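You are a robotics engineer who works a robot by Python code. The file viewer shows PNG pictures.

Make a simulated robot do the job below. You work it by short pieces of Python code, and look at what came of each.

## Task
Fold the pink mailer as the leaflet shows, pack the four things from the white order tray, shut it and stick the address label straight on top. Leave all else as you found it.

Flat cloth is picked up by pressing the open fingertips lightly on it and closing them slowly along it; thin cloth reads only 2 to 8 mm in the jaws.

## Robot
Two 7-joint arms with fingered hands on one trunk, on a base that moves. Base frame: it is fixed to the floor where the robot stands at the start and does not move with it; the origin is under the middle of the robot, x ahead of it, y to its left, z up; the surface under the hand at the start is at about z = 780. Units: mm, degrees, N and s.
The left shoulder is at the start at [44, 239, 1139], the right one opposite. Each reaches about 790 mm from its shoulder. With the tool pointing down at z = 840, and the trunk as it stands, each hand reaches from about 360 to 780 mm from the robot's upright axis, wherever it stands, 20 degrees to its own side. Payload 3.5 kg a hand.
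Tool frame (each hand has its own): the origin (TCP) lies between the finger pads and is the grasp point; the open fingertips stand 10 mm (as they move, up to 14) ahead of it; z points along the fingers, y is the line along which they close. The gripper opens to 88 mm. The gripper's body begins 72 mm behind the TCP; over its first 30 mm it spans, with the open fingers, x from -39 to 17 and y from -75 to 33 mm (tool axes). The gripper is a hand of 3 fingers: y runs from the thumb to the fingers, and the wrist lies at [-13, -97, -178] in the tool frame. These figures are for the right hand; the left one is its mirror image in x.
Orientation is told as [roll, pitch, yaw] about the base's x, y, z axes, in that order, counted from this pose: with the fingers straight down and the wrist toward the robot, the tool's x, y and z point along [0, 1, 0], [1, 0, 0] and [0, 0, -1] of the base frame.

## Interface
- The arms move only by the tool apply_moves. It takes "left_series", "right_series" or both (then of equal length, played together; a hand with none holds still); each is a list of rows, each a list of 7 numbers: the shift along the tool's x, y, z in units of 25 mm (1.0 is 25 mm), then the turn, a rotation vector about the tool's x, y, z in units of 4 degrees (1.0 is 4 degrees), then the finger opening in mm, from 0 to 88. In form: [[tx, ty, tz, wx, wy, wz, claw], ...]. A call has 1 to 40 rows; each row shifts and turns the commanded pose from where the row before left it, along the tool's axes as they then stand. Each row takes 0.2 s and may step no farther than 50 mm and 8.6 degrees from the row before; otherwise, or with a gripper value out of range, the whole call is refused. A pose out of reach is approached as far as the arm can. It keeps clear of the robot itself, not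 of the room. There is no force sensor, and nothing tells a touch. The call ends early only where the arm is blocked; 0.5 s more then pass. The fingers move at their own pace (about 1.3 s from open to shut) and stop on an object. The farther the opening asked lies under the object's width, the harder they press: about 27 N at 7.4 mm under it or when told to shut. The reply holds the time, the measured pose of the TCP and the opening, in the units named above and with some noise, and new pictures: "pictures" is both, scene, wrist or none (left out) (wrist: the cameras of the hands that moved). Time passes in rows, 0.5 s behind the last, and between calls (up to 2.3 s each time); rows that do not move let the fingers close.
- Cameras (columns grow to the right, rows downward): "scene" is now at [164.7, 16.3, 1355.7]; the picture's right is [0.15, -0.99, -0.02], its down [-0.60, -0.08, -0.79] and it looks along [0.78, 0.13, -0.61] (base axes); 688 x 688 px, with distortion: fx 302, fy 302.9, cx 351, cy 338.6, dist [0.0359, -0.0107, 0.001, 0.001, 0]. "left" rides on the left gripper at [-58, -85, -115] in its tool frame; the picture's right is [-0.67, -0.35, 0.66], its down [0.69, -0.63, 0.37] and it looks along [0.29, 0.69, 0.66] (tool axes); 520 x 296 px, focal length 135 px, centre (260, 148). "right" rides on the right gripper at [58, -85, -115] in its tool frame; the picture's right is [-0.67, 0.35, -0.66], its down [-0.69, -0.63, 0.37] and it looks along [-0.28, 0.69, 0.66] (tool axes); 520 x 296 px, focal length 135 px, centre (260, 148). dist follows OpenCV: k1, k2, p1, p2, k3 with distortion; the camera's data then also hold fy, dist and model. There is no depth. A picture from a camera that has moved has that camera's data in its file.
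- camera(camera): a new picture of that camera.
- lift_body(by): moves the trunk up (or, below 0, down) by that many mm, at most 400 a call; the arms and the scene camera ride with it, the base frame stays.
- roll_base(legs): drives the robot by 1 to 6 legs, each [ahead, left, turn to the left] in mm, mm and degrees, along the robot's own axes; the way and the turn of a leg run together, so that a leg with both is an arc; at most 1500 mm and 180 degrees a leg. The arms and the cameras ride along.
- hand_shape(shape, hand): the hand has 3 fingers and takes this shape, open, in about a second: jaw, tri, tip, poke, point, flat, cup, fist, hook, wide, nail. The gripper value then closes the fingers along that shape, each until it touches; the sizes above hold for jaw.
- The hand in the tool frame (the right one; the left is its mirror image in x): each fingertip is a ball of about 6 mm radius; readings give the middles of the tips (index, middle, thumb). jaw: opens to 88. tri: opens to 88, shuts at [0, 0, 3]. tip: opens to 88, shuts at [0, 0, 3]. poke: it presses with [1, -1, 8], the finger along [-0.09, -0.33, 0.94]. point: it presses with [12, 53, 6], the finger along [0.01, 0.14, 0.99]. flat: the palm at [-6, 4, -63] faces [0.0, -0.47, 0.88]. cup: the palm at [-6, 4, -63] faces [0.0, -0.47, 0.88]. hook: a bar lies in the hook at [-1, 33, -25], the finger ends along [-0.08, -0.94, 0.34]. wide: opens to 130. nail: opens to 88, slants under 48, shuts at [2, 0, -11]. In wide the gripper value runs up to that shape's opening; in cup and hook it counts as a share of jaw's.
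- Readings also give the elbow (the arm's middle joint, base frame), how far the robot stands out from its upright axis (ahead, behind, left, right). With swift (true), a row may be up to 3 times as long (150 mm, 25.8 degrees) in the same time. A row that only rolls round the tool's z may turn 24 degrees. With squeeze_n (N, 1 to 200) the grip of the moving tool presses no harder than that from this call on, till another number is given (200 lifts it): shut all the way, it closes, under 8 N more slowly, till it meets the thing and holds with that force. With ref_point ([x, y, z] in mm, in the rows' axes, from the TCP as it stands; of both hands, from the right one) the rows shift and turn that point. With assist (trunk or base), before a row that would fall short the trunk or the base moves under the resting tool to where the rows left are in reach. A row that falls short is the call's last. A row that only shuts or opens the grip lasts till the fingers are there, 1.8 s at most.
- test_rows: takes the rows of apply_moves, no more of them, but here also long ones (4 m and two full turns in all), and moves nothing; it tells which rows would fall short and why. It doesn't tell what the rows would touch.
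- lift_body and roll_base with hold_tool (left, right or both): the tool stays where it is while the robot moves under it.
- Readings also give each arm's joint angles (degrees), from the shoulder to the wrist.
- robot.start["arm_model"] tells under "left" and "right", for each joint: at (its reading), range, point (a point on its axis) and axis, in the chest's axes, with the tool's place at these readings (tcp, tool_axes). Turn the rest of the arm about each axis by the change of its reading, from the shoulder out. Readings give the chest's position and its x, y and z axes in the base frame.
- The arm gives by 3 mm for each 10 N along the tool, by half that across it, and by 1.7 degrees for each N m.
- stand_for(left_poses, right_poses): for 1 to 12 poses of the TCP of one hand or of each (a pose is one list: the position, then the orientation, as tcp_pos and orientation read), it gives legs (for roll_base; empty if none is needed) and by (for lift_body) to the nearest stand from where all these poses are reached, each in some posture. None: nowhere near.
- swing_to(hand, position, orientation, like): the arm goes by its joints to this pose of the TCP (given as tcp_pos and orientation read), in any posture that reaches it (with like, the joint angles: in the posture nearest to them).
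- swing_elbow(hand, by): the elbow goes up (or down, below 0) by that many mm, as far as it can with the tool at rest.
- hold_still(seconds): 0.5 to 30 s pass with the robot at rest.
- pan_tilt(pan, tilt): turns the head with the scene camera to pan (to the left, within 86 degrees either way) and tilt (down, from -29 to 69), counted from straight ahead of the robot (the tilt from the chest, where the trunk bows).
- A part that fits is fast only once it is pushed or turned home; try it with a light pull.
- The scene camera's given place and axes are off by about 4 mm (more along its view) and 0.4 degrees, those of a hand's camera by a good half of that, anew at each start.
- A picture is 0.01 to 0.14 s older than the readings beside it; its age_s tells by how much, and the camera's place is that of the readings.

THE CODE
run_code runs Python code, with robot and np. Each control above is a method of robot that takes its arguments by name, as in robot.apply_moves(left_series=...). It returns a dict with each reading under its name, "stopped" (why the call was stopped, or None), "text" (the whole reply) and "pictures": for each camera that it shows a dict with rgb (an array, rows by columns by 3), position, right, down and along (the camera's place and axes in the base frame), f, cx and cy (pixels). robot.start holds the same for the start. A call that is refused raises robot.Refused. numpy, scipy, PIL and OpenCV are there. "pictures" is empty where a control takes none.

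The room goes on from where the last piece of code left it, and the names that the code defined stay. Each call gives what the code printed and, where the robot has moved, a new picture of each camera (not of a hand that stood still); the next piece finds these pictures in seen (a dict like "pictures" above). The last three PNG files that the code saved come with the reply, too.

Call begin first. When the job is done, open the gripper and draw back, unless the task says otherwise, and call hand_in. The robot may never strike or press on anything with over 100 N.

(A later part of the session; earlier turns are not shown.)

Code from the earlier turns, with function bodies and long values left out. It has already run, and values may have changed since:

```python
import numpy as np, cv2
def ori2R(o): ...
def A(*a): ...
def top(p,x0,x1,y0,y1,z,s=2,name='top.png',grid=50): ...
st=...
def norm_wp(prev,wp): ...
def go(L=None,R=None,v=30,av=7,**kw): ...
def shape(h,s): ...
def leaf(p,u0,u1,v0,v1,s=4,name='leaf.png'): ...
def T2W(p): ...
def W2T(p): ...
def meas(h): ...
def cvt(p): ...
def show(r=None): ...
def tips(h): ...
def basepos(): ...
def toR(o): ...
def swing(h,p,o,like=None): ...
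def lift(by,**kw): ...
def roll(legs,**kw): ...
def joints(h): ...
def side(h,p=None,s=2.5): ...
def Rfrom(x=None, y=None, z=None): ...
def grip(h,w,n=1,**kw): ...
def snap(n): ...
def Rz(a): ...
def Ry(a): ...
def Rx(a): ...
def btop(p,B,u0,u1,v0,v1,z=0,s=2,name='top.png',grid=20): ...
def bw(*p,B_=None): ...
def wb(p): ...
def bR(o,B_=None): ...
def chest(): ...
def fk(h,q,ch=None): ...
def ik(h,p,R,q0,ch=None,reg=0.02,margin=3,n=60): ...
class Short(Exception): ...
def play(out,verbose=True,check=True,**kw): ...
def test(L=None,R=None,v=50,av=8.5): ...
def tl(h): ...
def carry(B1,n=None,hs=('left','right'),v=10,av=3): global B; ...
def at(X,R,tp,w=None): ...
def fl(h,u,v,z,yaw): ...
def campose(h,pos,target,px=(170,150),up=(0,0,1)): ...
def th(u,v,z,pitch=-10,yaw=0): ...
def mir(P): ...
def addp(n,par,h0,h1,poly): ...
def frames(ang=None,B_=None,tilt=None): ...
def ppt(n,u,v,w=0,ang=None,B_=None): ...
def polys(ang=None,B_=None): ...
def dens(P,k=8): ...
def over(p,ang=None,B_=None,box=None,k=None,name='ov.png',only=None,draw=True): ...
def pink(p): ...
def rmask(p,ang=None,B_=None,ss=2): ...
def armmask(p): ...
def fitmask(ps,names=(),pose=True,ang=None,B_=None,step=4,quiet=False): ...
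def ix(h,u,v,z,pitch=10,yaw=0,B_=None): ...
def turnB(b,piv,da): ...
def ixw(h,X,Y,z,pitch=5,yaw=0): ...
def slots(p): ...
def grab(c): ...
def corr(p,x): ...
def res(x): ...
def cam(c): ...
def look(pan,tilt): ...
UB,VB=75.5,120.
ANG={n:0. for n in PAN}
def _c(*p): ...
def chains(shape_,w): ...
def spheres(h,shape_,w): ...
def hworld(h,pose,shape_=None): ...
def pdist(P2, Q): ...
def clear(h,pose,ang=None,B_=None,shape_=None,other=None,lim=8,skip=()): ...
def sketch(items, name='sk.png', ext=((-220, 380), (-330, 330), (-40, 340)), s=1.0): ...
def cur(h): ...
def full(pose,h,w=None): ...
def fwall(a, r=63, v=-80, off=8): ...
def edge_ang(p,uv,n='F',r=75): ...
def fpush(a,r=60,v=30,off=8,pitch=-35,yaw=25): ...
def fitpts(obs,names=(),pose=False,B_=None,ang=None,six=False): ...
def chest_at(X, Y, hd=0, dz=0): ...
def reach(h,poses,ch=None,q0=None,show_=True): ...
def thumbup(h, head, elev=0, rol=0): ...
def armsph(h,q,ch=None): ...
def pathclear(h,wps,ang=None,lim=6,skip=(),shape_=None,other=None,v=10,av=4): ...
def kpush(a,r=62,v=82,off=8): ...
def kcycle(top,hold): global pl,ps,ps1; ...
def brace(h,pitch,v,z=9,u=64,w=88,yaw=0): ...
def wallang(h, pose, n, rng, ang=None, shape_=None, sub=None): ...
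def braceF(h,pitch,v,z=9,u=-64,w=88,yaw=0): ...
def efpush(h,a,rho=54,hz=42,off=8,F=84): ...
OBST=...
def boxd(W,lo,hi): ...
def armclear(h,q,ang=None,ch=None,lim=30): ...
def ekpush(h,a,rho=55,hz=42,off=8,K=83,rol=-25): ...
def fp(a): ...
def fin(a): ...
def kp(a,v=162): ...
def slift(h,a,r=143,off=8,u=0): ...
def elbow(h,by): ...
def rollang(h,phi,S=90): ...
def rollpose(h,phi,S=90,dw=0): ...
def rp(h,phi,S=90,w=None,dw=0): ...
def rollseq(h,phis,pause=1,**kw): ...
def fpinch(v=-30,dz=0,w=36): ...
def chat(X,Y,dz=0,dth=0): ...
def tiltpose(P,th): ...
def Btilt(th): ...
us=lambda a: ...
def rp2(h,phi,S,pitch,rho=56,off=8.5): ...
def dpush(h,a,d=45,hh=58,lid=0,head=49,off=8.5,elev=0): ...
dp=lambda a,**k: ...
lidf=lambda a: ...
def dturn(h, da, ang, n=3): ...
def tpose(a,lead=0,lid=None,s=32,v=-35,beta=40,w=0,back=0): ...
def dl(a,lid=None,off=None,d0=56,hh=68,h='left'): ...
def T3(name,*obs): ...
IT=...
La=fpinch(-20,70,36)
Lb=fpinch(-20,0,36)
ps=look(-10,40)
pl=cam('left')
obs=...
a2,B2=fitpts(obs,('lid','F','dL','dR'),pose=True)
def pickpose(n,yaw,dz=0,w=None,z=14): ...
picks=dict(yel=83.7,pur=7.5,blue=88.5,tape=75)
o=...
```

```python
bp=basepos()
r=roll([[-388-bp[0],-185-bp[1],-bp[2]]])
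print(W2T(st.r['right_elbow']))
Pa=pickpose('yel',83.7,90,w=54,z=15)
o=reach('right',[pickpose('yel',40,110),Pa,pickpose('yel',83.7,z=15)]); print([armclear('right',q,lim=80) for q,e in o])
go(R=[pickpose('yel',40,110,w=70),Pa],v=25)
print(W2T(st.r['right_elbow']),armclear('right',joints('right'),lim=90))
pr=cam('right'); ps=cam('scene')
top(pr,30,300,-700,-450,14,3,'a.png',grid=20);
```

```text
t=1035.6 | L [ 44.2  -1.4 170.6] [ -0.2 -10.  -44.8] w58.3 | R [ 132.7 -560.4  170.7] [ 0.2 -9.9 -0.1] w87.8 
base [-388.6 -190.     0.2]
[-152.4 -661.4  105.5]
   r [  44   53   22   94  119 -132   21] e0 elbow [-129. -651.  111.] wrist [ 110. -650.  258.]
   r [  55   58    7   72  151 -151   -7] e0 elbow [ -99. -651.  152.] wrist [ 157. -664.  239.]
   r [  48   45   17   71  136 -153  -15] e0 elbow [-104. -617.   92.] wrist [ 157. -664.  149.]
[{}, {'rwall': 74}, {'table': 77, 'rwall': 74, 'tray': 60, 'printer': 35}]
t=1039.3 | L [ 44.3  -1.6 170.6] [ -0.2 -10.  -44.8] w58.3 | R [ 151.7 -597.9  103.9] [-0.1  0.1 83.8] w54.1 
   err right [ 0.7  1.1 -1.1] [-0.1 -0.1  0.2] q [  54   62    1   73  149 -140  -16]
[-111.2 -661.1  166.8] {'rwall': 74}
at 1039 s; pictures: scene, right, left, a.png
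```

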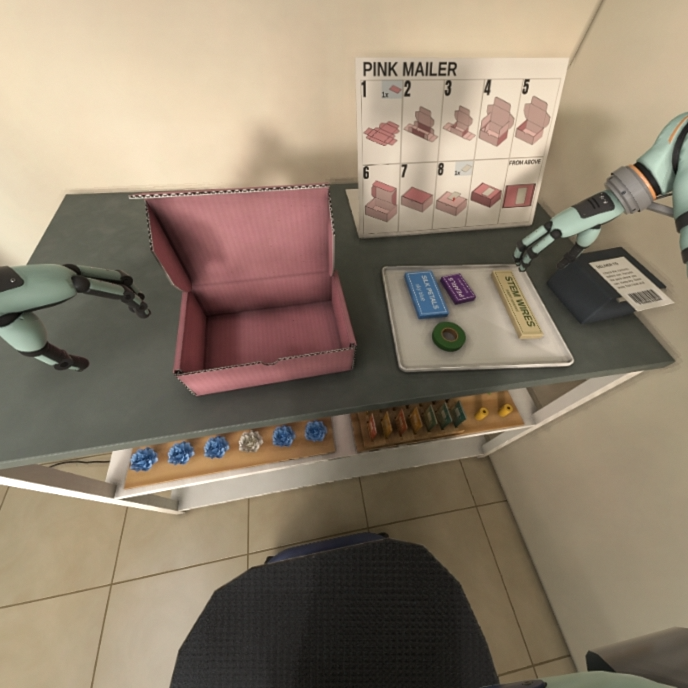

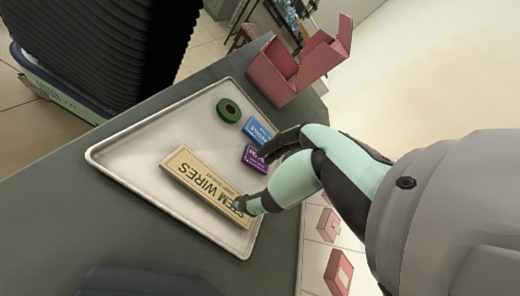

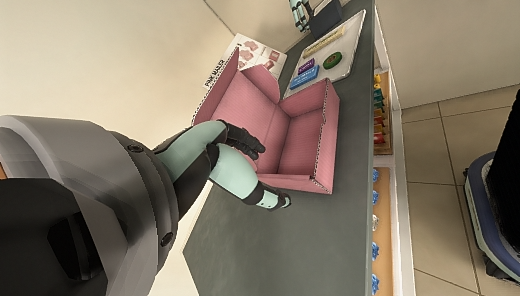

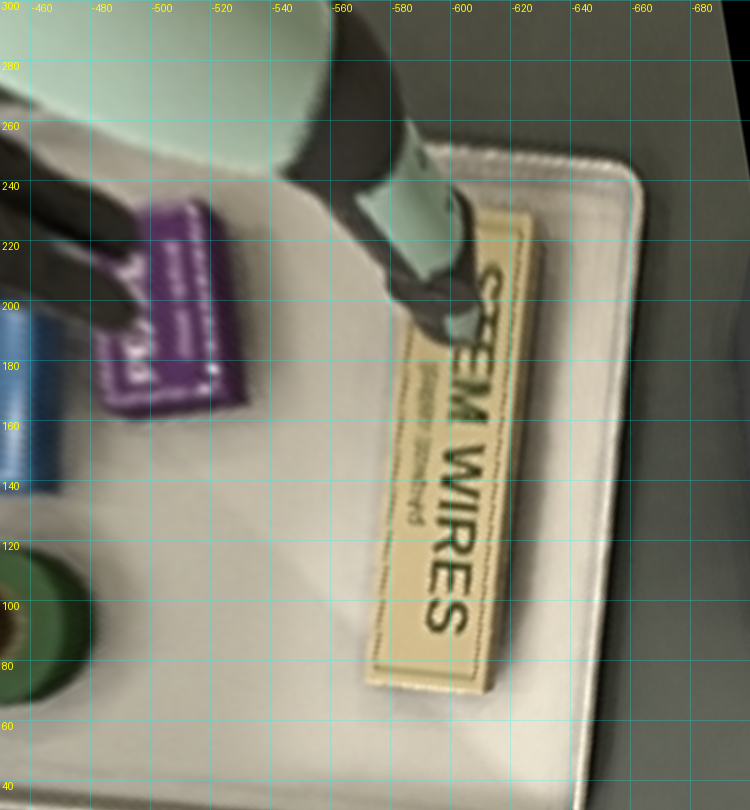

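```python
IT['yel']['c']=A(150.5,-599.5)
print(armclear('right',reach('right',[pickpose('yel',83.7,z=15)],show_=False)[0][0],lim=90))
go(R=[pickpose('yel',83.7,20,z=15)],v=20,verbose=False)
go(R=[pickpose('yel',83.7,z=15)],v=7)
print(tl('right'))
grip('right',0,squeeze_n=12); show(); print(tl('right'))
go(R=[pickpose('yel',83.7,24,z=15)],v=8,verbose=False)
go(R=[pickpose('yel',83.7,95,z=15)],v=20)
```

```text
{'rwall': 74, 'tray': 72, 'printer': 35}
t=1041.7 | L [ 44.4  -1.6 170.7] [ -0.2 -10.  -44.8] w58.3 | R [ 151.8 -599.1   14.3] [-0.1  0.1 83.8] w54.1 
   err right [ 1.3  0.4 -0.7] [-0.1 -0.1  0.2] q [  46   52    8   71  134 -137  -26]
r z14.3 tips [[5.1, 33.4, 3.8], [-8.7, 32.8, 3.1], [-0.1, -33.1, 2.5]] tz [10.4 11.2 11.9]
t=1043.0 | L [ 44.3  -1.3 170.5] [ -0.2 -10.  -44.8] w58.3 | R [ 151.8 -598.7   14.7] [-0.1  0.1 83.8] w36.6 
r z14.7 tips [[5.1, 22.9, 3.9], [-9.5, 24.2, 2.5], [0.1, -27.2, 2.8]] tz [10.8 12.2 11.9]
t=1045.5 | L [ 44.4  -1.6 170.6] [ -0.2 -10.  -44.8] w58.3 | R [ 152.  -598.1  109.5] [-0.1  0.1 83.8] w33.9 
   err right [ 1.5  1.4 -0.5] [-0.1 -0.1  0.2] q [  54   64    0   72  150 -140  -16]
at 1045 s; pictures: scene, right
```

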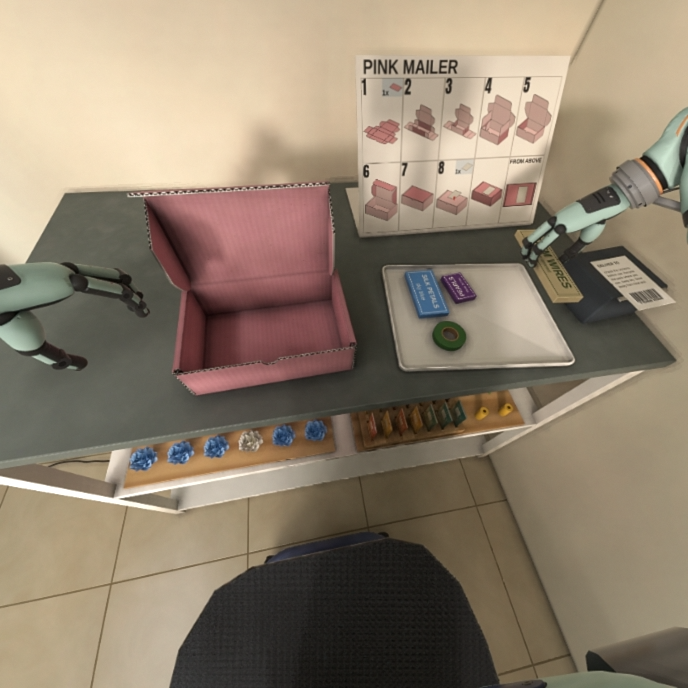

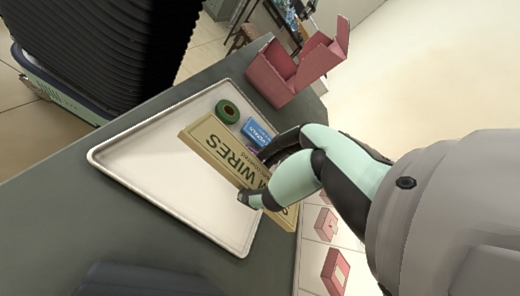

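```python
R0_=bR([0,0,0])
def place_path(u,v,z,w=0,zt=108): 
    return [(bw(-65,v,zt),R0_,w),(bw(u,v,zt-6),R0_,w),(bw(u,v,z+15),R0_,w)]
wp=[(A(110,-480,115),ori2R([0,0,30]),0),(A(60,-360,115),R0_,0)]+place_path(16,0,13.5)
st.w['right']=36; print(pathclear('right',[(p,R,36) for p,R,w in wp],lim=12)); st.w['right']=0
o=reach('right',wp); print([armclear('right',q,lim=40) for q,e in o])
go(L=[(A(20,150,170),[0,-10,-45],60)],verbose=False)
go(R=wp[:3],v=20,av=5)
ps=cam('scene'); pr=cam('right'); over(pr,name='b.png');
```

```text
{}
   r [  38   64    4  122  106 -107   45] e0 elbow [-161. -683.  137.] wrist [  61. -523.  249.]
   r [  59   50  -22  141  116 -157  132] e1 elbow [ -68. -608.  127.] wrist [  -3. -375.  249.]
   r [  90   23  -57  118  111 -156  158] e0 elbow [  23. -427.  192.] wrist [  -6. -161.  242.]
   r [  76    9  -37  102   83 -154  124] e0 elbow [ -11. -386.  112.] wrist [  75. -158.  236.]
   r [  69   11  -44  101   64 -135  112] e0 elbow [ -30. -406.   79.] wrist [  75. -158.  162.]
[{}, {}, {}, {'tuck': 29, 'tray': 38}, {'F': 36, 'eFR': 38, 'SR': 35, 'bR': 37, 'IR': 39, 'table': 30, 'tray': 27}]
t=1053.9 | L [ 20.5 150.8 169.6] [  0.  -10.1 -44.8] w58.4 | R [  59.4 -144.5  108.7] [-0.1  0.   2. ] w33.4 
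   err right [1.6 1.3 0.7] [-0.1 -0.   0. ] q [ 100   29  -66  118  104 -136  151]
at 1054 s; pictures: scene, right, left, b.png
```

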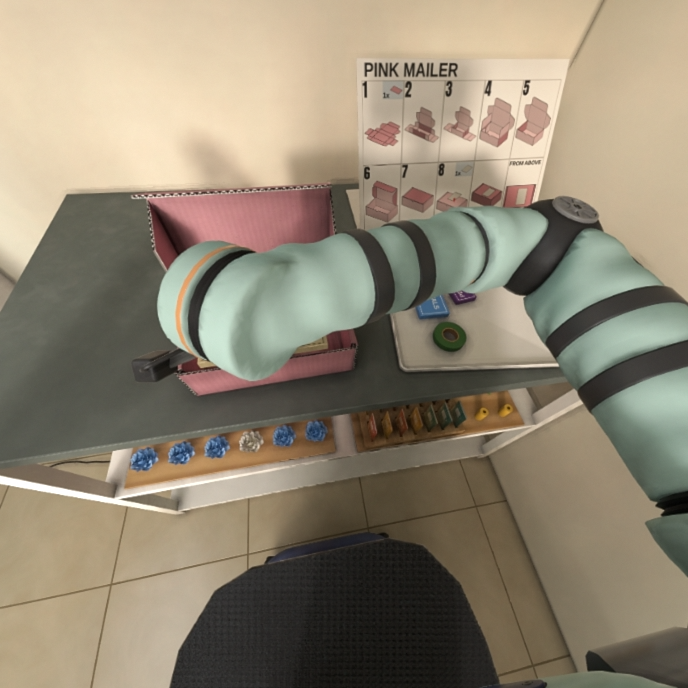

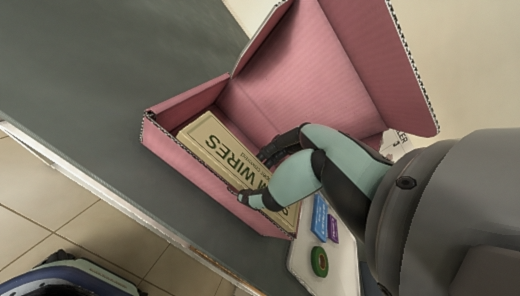

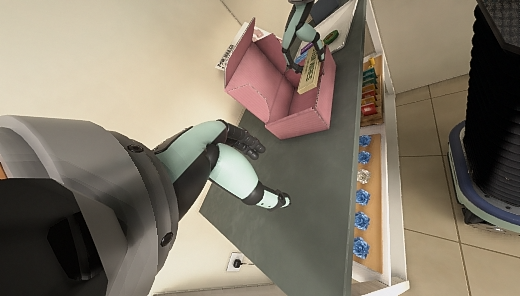

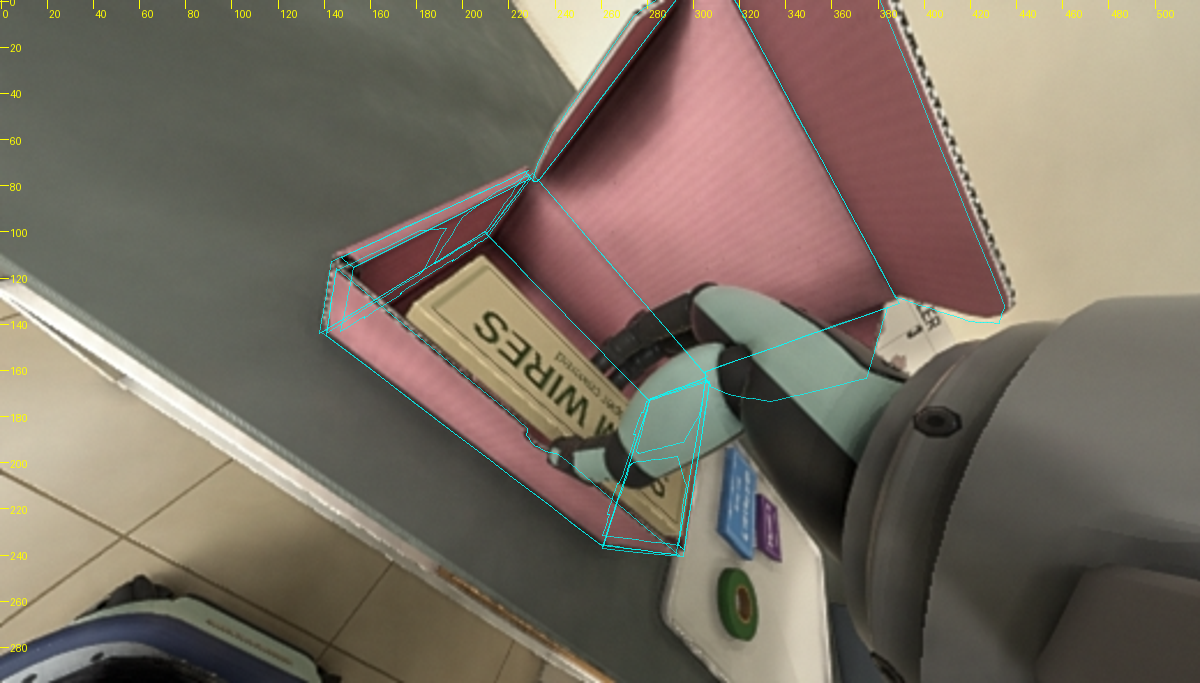

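```python
go(R=wp[3:],v=15,verbose=False)
print(armclear('right',joints('right'),lim=40))
go(R=[(bw(16,0,13.5),R0_,0)],v=5)
grip('right',52)
go(R=[(bw(16,0,33),R0_,52),(bw(-29,0,33),R0_,52)],v=15,verbose=False)
grip('right',6)
pr=cam('right'); over(pr,name='a.png')
go(R=[(bw(-29,0,14.5),R0_,6)],v=8,verbose=False)
go(R=[(bw(13,0,14.5),R0_,6)],v=6)
go(R=[(bw(0,0,16),R0_,6),(bw(-10,0,60),R0_,6),(bw(-20,0,108),R0_,6),(bw(-65,0,112),R0_,6)],v=20,verbose=False)
pr=cam('right'); over(pr,name='b.png');
```

```text
{}
t=1057.5 | L [ 20.6 150.6 169.6] [  0.  -10.1 -44.8] w58.4 | R [ 141.5 -140.6   14.1] [-0.1  0.1  2. ] w33.4 
   err right [2.8 2.3 0.6] [-0.1  0.1  0. ] q [  83   24  -63  101   73 -118  122]
t=1064.7 | L [ 20.3 150.7 169.7] [  0.  -10.1 -44.8] w58.4 | R [ 137.4 -141.3   14.2] [-0.1  0.   2. ] w5.0 
   err right [ 1.6  1.7 -0.3] [-0.1 -0.   0. ] q [  83   24  -63  102   73 -119  123]
at 1067 s; pictures: scene, right, a.png, b.png
```

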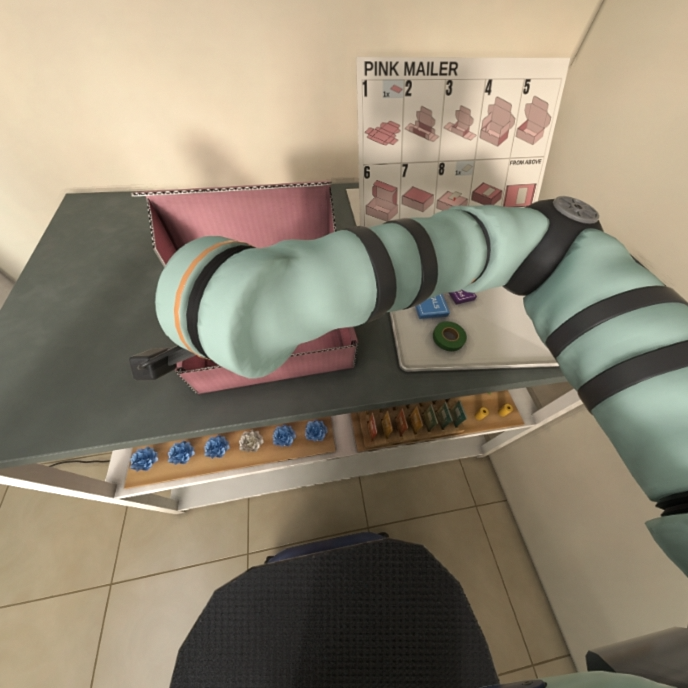

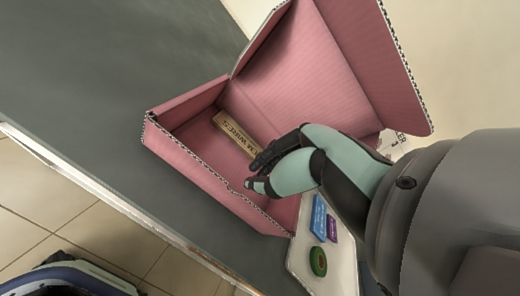

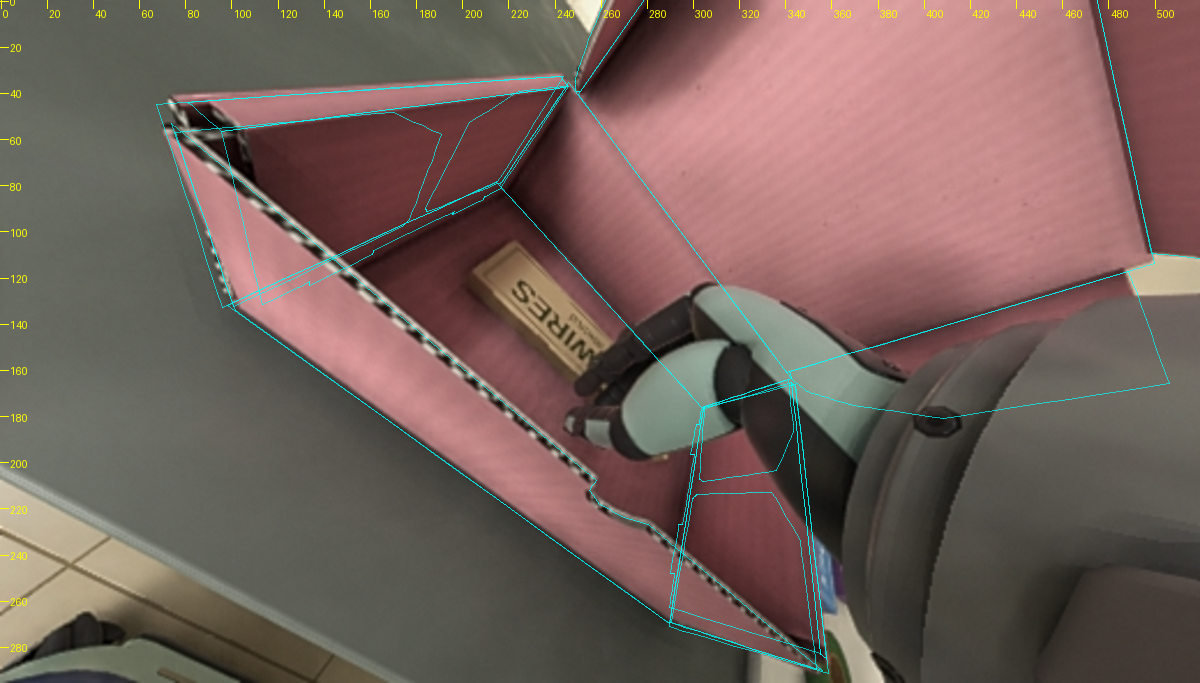

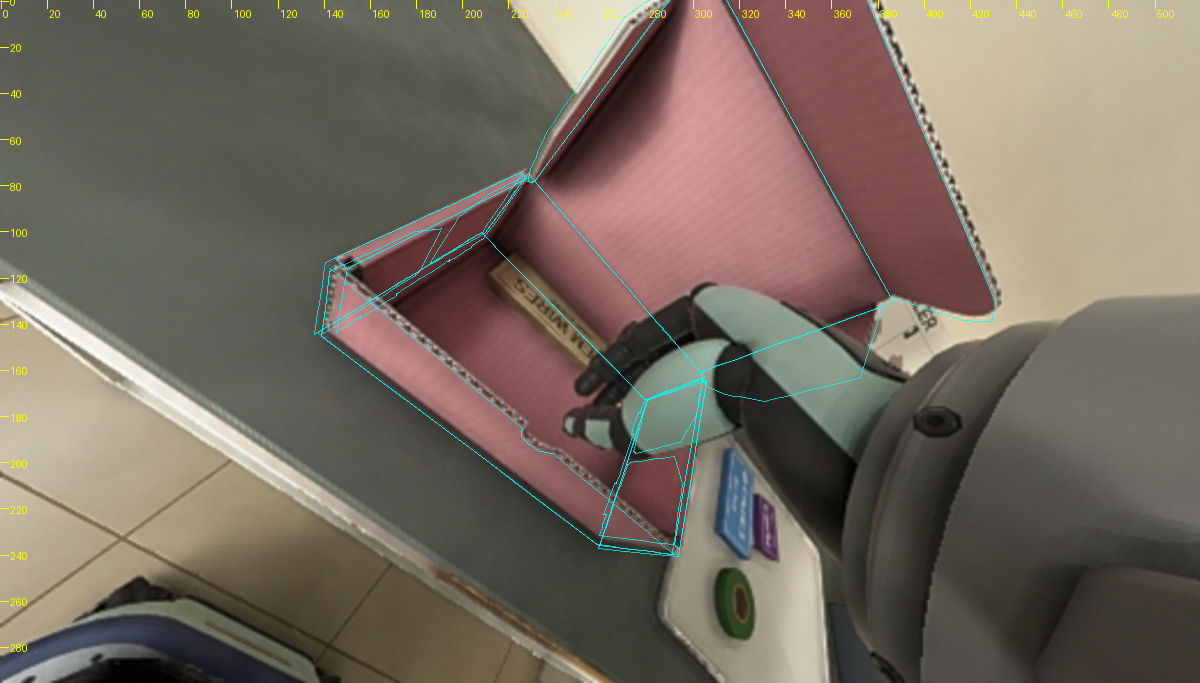

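```python
wp=[(A(60,-330,125),R0_,66),(A(130,-420,125),ori2R([0,0,45]),66),pickpose('blue',88.5,60,w=65,z=15)]
o=reach('right',wp+[pickpose('blue',88.5,z=15)]); print([armclear('right',q,lim=50) for q,e in o]); print(pathclear('right',wp,lim=20))
go(R=wp,v=25,av=6)
pr=cam('right'); ps=cam('scene')
im=top(pr,40,280,-560,-340,16,4,None,grid=20); im.save('a.png'); print(W2T(st.r['right_elbow']))
over(ps,name='b.png');
```

```text
r [  78   62  -44  140  104 -129  129] e0 elbow [ -47. -623.  228.] wrist [  -3. -345.  259.]
   r [  51   60   -7  116  110 -106   36] e0 elbow [-111. -656.  146.] wrist [  94. -474.  259.]
   r [  63   47  -13   79  131 -124  -15] e0 elbow [ -53. -596.  140.] wrist [ 204. -498.  209.]
   r [  57   42  -10   77  123 -121  -22] e0 elbow [ -65. -583.  106.] wrist [ 204. -498.  149.]
[{}, {}, {}, {}]
{}
t=1072.4 | L [ 19.  149.9 169. ] [  0.  -10.1 -44.8] w58.4 | R [ 195.4 -432.    75.1] [-0.3 -0.1 88.7] w66.4 
   err right [2.4 1.5 0.1] [ 0.1 -0.3  0.1] q [  63   47  -11   79  131 -126  -14]
[ -53.8 -591.9  138.9]
at 1072 s; pictures: scene, right, a.png, b.png
```

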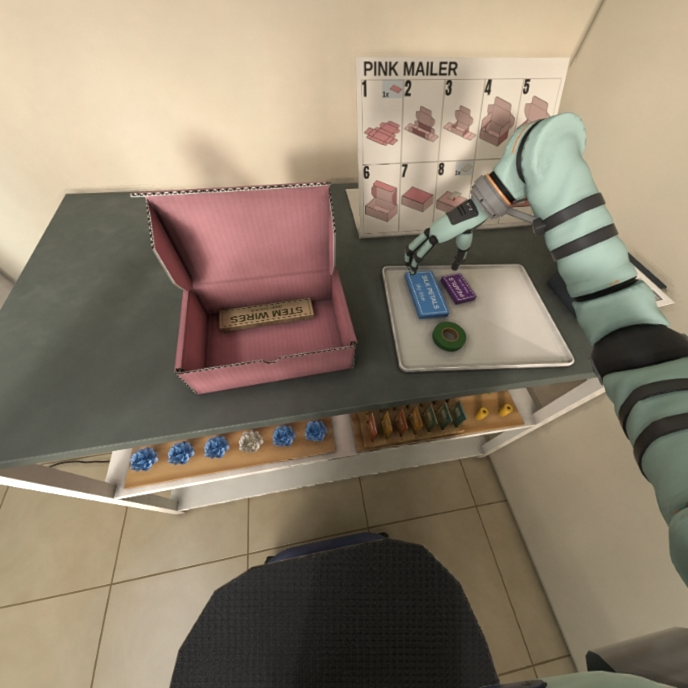

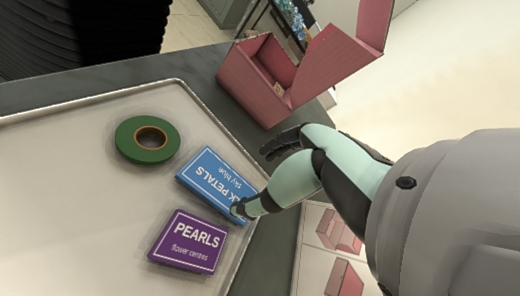

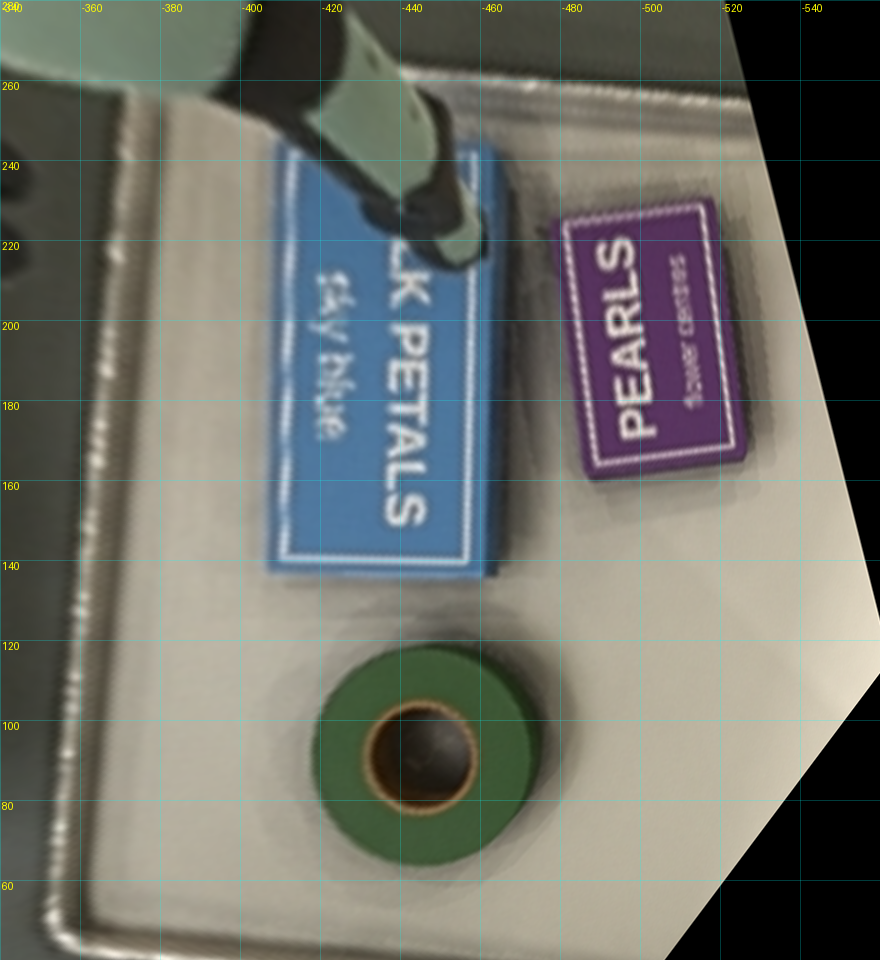

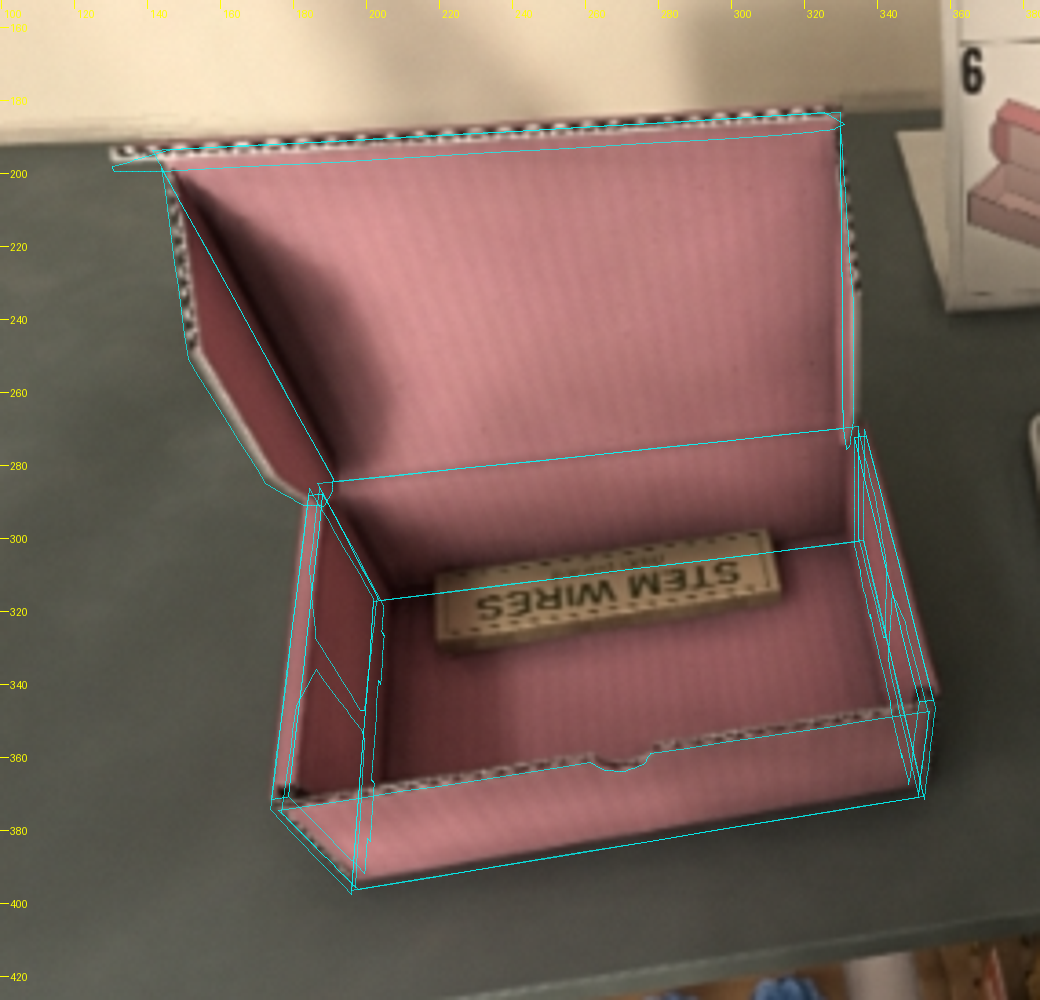

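```python
obs=[(ps,(198,393.5),'base',(-UB,VB)),(ps,(353,368.5),'base',(-UB,-VB)),(ps,(146,193),'lid',(298,110.5)),(ps,(330,182),'lid',(298,-110.5)),(ps,(177,372),'F',(-150.5,117.5)),(ps,(355,345),'F',(-150.5,-117.5))]
a2,B2=fitpts(obs,('lid','F'),pose=True); B=B2.copy(); ANG.update(lid=a2['lid'],F=a2['F'])
IT['blue']['c']=A(189.5,-436); IT['pur'].update(c=A(195,-501.5),hd=7.3); IT['tape']['c']=A(90,-444.5)
go(R=[pickpose('blue',88.5,18,z=15)],v=20,verbose=False)
go(R=[pickpose('blue',88.5,z=14.5)],v=7)
print(tl('right'))
grip('right',0,squeeze_n=12); show(); print(tl('right'))
go(R=[pickpose('blue',88.5,24,z=15)],v=8,verbose=False)
go(R=[pickpose('blue',88.5,95,z=15)],v=20)
```

```text
fit B [ 127.1 -145.7    1.8] {'lid': 4.0, 'F': 88.0} res [-0.5 -0.   0.3 -0.1 -2.  -0.9  1.4 -0.   1.  -0.3  0.1  0.5]
t=1074.4 | L [ 19.  149.9 169. ] [  0.  -10.1 -44.8] w58.4 | R [ 192.5 -436.    15.3] [-0.4  0.  88.5] w66.2 
   err right [ 3.  -0.   0.8] [-0.  -0.4  0. ] q [  56   42   -8   78  123 -123  -21]
r z15.3 tips [[5.6, 37.6, 3.7], [-9.0, 39.2, 3.7], [0.1, -38.6, 3.0]] tz [11.6 11.7 12.3]
t=1075.5 | L [ 18.9 149.9 169. ] [  0.  -10.1 -44.8] w58.4 | R [ 192.4 -435.9   15.4] [-0.4  0.  88.5] w52.0 
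r z15.4 tips [[5.4, 30.1, 3.2], [-9.0, 30.5, 2.7], [0.3, -34.2, 3.4]] tz [12.2 12.8 12. ]
t=1078.0 | L [ 18.7 150.  169.1] [  0.  -10.1 -44.8] w58.4 | R [ 190.  -437.4  111.1] [-0.4 -0.1 88.5] w49.5 
   err right [ 0.5 -1.4  1.1] [ 0.1 -0.4  0. ] q [  66   50  -12   80  137 -128   -9]
at 1078 s; pictures: scene, right
```

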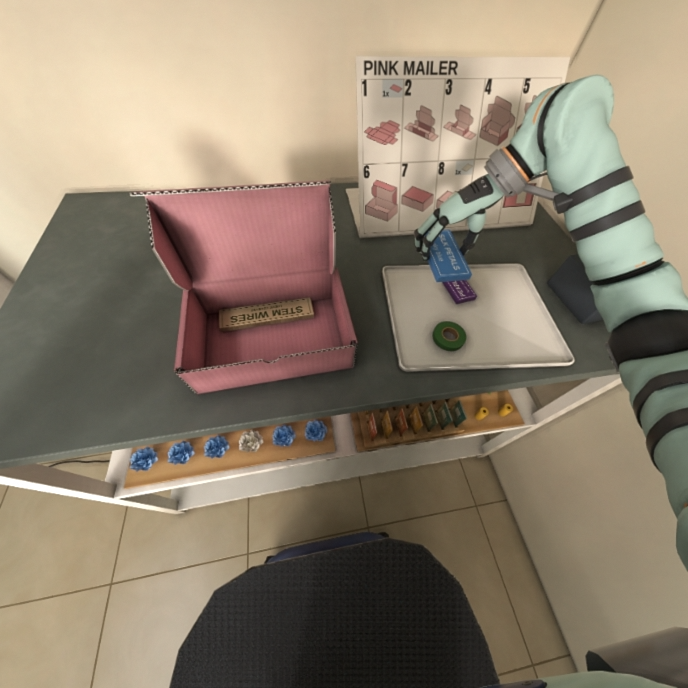

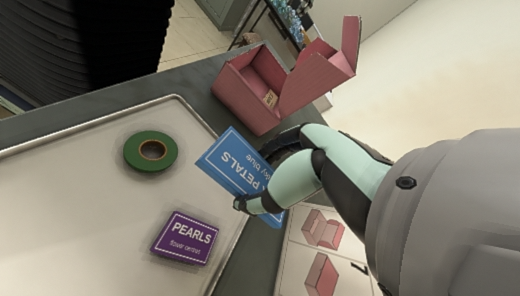

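```python
R0_=bR([0,0,0])
def put(u,v,z,wopen,wheld):
    wp=[(A(120,-430,118),ori2R([0,0,35]),0),(A(60,-340,118),R0_,0)]+place_path(u,v,z)
    print(pathclear('right',[(p,R,wheld) for p,R,w in wp]+[(bw(u,v,z),R0_,wopen)],lim=10,skip=('base',)))
    o=reach('right',wp,show_=False); print([armclear('right',q,lim=25) for q,e in o])
    go(R=wp[:3],v=20,av=5,verbose=False)
    go(R=wp[3:],v=15,verbose=False)
    go(R=[(bw(u,v,z),R0_,0)],v=5)
    grip('right',wopen)
    go(R=[(bw(u,v,z+25),R0_,wopen)],v=10,verbose=False)
    go(R=[(bw(u,v,100),R0_,wopen),(bw(-65,v,112),R0_,wopen)],v=20,verbose=False)
put(-20,-36,13.5,66,52)
pr=cam('right'); over(pr,name='b.png');
```

```text
{'table': ('55/56', ('m3', 4))}
[{}, {}, {}, {}, {}]
t=1086.9 | L [ 18.9 150.4 168.7] [  0.  -10.1 -44.8] w58.4 | R [ 109.7 -181.6   12.9] [-0.2 -0.1  1.9] w49.7 
   err right [ 1.5  0.7 -0.6] [-0.2 -0.1  0. ] q [  77   30  -61  114   76 -126  127]
at 1091 s; pictures: scene, right, b.png
```

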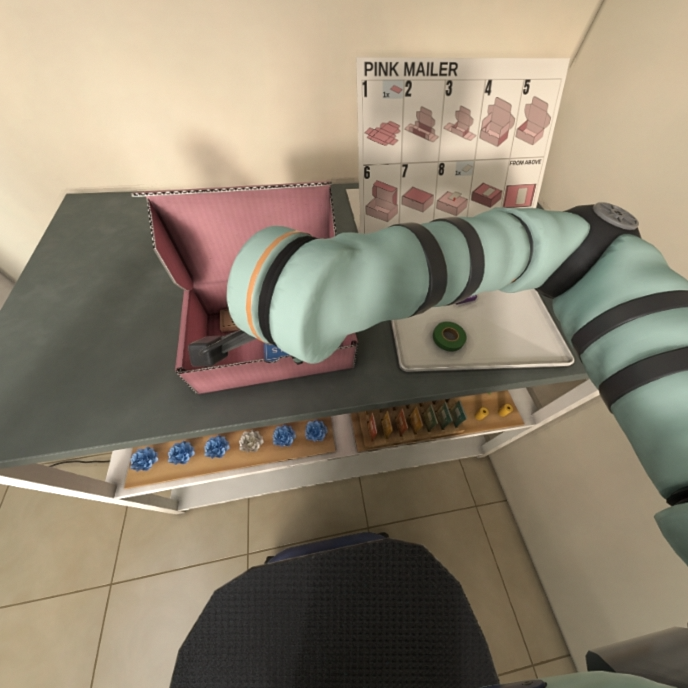

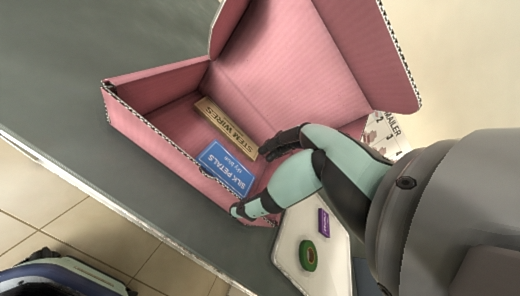

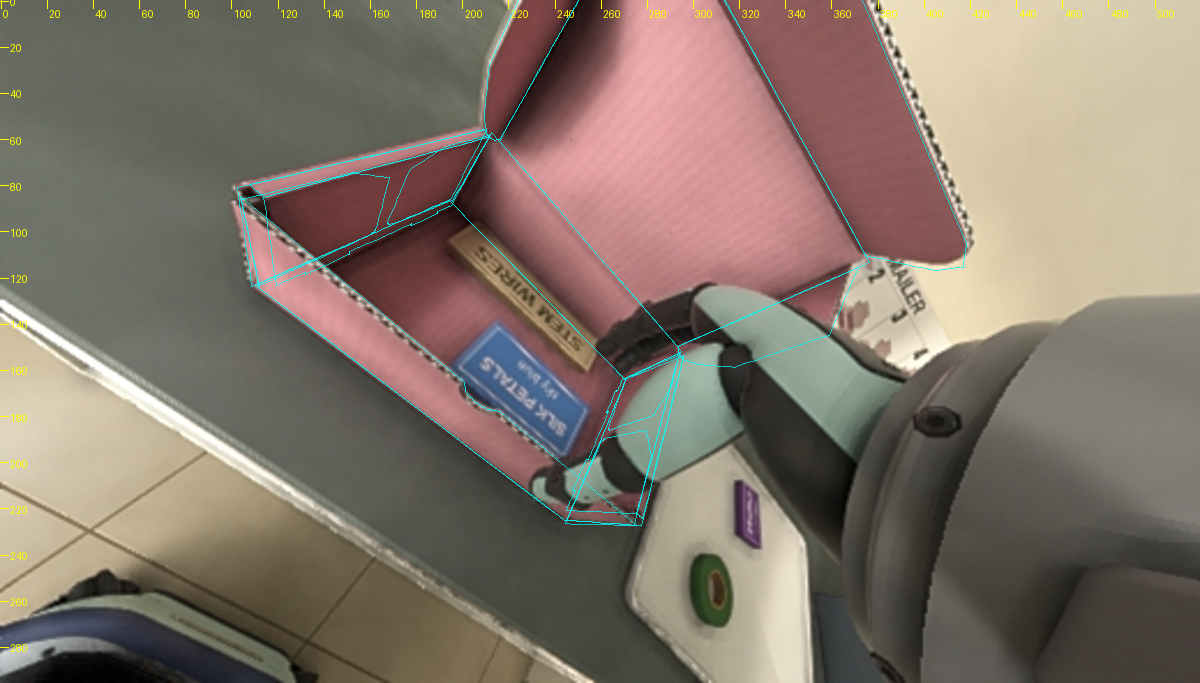

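```python
IT['tape']['c']=A(88.5,-445)
wp=[(A(60,-330,125),R0_,72),pickpose('tape',50,90,w=72,z=15),pickpose('tape',50,18,w=72,z=15)]
o=reach('right',wp+[pickpose('tape',50,z=15)]); print([armclear('right',q,lim=50) for q,e in o]); print(pathclear('right',wp,lim=20))
go(R=wp,v=25,av=6)
pr=cam('right'); top(pr,40,280,-560,-340,17,3,'a.png',grid=20)
go(R=[pickpose('tape',50,z=15)],v=7)
grip('right',0,squeeze_n=12); show(); print(tl('right'))
go(R=[pickpose('tape',50,24,z=15)],v=8,verbose=False)
go(R=[pickpose('tape',50,95,z=15)],v=20)
```

```text
r [  78   62  -44  140  104 -128  129] e0 elbow [ -47. -623.  229.] wrist [  -3. -345.  259.]
   r [  38   64    1  122  114 -102   27] e0 elbow [-160. -680.  139.] wrist [  57. -502.  239.]
   r [ 30  55   0 121 103 -99  19] e0 elbow [-185. -661.   85.] wrist [  57. -502.  167.]
   r [ 28  52   0 120 100 -98  16] e0 elbow [-192. -655.   73.] wrist [  57. -502.  149.]
[{}, {}, {}, {}]
{}
t=1094.8 | L [ 20.3 150.9 169.4] [ -0.1 -10.  -44.9] w58.4 | R [  89.4 -445.3   34.5] [-0.1 -0.4 50.1] w72.5 
   err right [ 0.9 -0.3  1.5] [ 0.2 -0.3  0. ] q [  30   54    1  121  103 -101   19]
t=1095.7 | L [ 20.5 151.1 169.1] [ -0.1 -10.  -44.9] w58.4 | R [  89.5 -445.    14.6] [-0.1 -0.3 50.1] w72.5 
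   err right [ 1.  -0.  -0.4] [ 0.2 -0.3  0. ] q [  28   51    1  121  100 -100   17]
t=1097.3 | L [ 20.4 151.  169.3] [ -0.1 -10.  -44.9] w58.4 | R [  89.5 -445.    15.1] [-0.2 -0.3 50.1] w49.0 
r z15.1 tips [[5.1, 28.9, 3.4], [-10.1, 28.5, 3.4], [-0.5, -32.7, 2.6]] tz [11.8 11.9 12.3]
t=1099.7 | L [ 20.5 150.9 169.3] [ -0.1 -10.  -44.9] w58.4 | R [  90.7 -443.8  110.9] [-0.2 -0.3 50.1] w48.2 
   err right [2.2 1.2 0.9] [ 0.1 -0.3  0. ] q [  39   63    2  122  116 -104   28]
at 1100 s; pictures: scene, right, a.png
```

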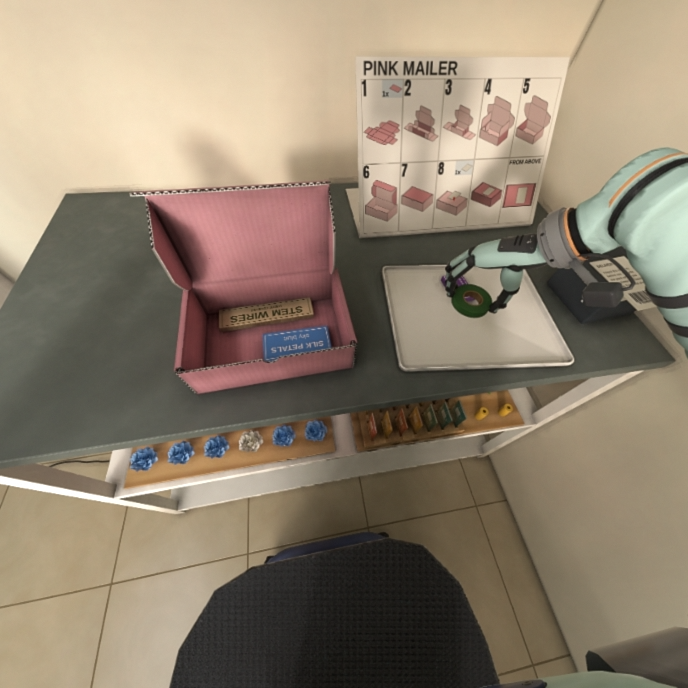

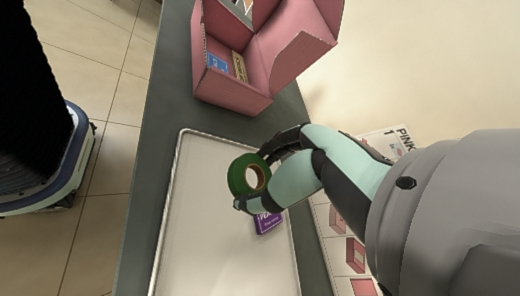

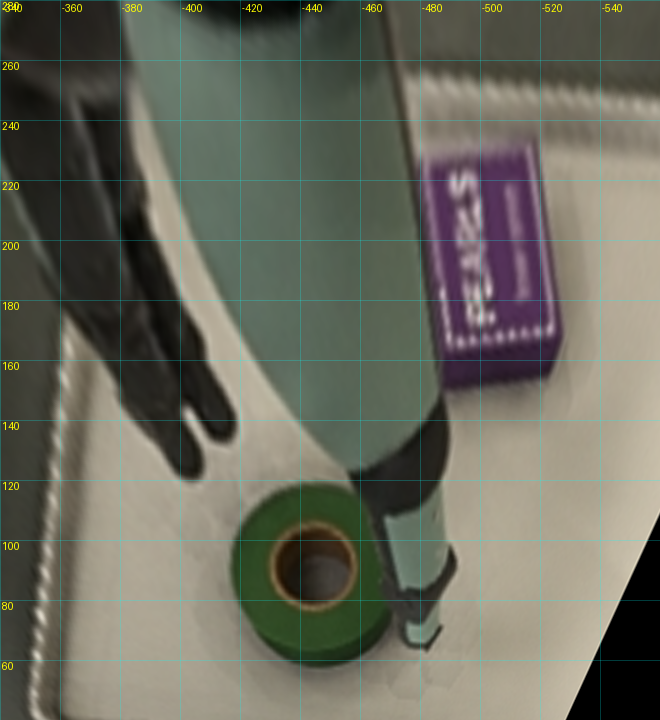

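```python
put(-20,56,13.5,66,50)
pr=cam('right'); over(pr,name='b.png')
IT['pur']['c']=A(193,-502.5)
wp=[(A(60,-330,125),R0_,56),(A(130,-450,125),ori2R([0,0,45]),56),pickpose('pur',97.3,50,w=56,z=15)]
o=reach('right',wp+[pickpose('pur',97.3,z=15)]); print([armclear('right',q,lim=50) for q,e in o]); print(pathclear('right',wp,lim=20))
go(R=wp,v=25,av=6)
pr=cam('right'); top(pr,100,280,-580,-420,19,4,'a.png',grid=20);
```

```text
{'table': ('54/55', ('m3', 4))}
[{}, {}, {}, {}, {}]
t=1107.9 | L [ 20.3 151.6 170.4] [ -0.1 -10.1 -45. ] w58.4 | R [107.2 -87.4  14.2] [ 0.  -0.2  2. ] w48.3 
   err right [1.9 2.9 0.7] [ 0.  -0.2  0.2] q [  87   15  -67   98   76 -123  131]
   r [  78   62  -43  140  104 -129  129] e0 elbow [ -47. -623.  227.] wrist [  -3. -345.  259.]
   r [  47   61   -2  114  113 -106   31] e0 elbow [-127. -665.  145.] wrist [  94. -504.  259.]
   r [  64   51  -12   66  142 -136  -26] e0 elbow [ -56. -608.  157.] wrist [ 214. -564.  199.]
   r [  60   46   -8   64  134 -134  -33] e0 elbow [ -62. -596.  128.] wrist [ 214. -564.  149.]
[{}, {}, {}, {}]
{}
t=1117.8 | L [ 20.2 150.9 169. ] [ -0.1 -10.  -44.9] w58.4 | R [ 195.6 -500.8   64.6] [-0.3 -0.2 97.3] w56.1 
   err right [ 2.6  1.7 -0.4] [ 0.2 -0.3 -0.1] q [  65   55  -18   67  143 -129  -30]
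at 1118 s; pictures: scene, right, b.png, a.png
```

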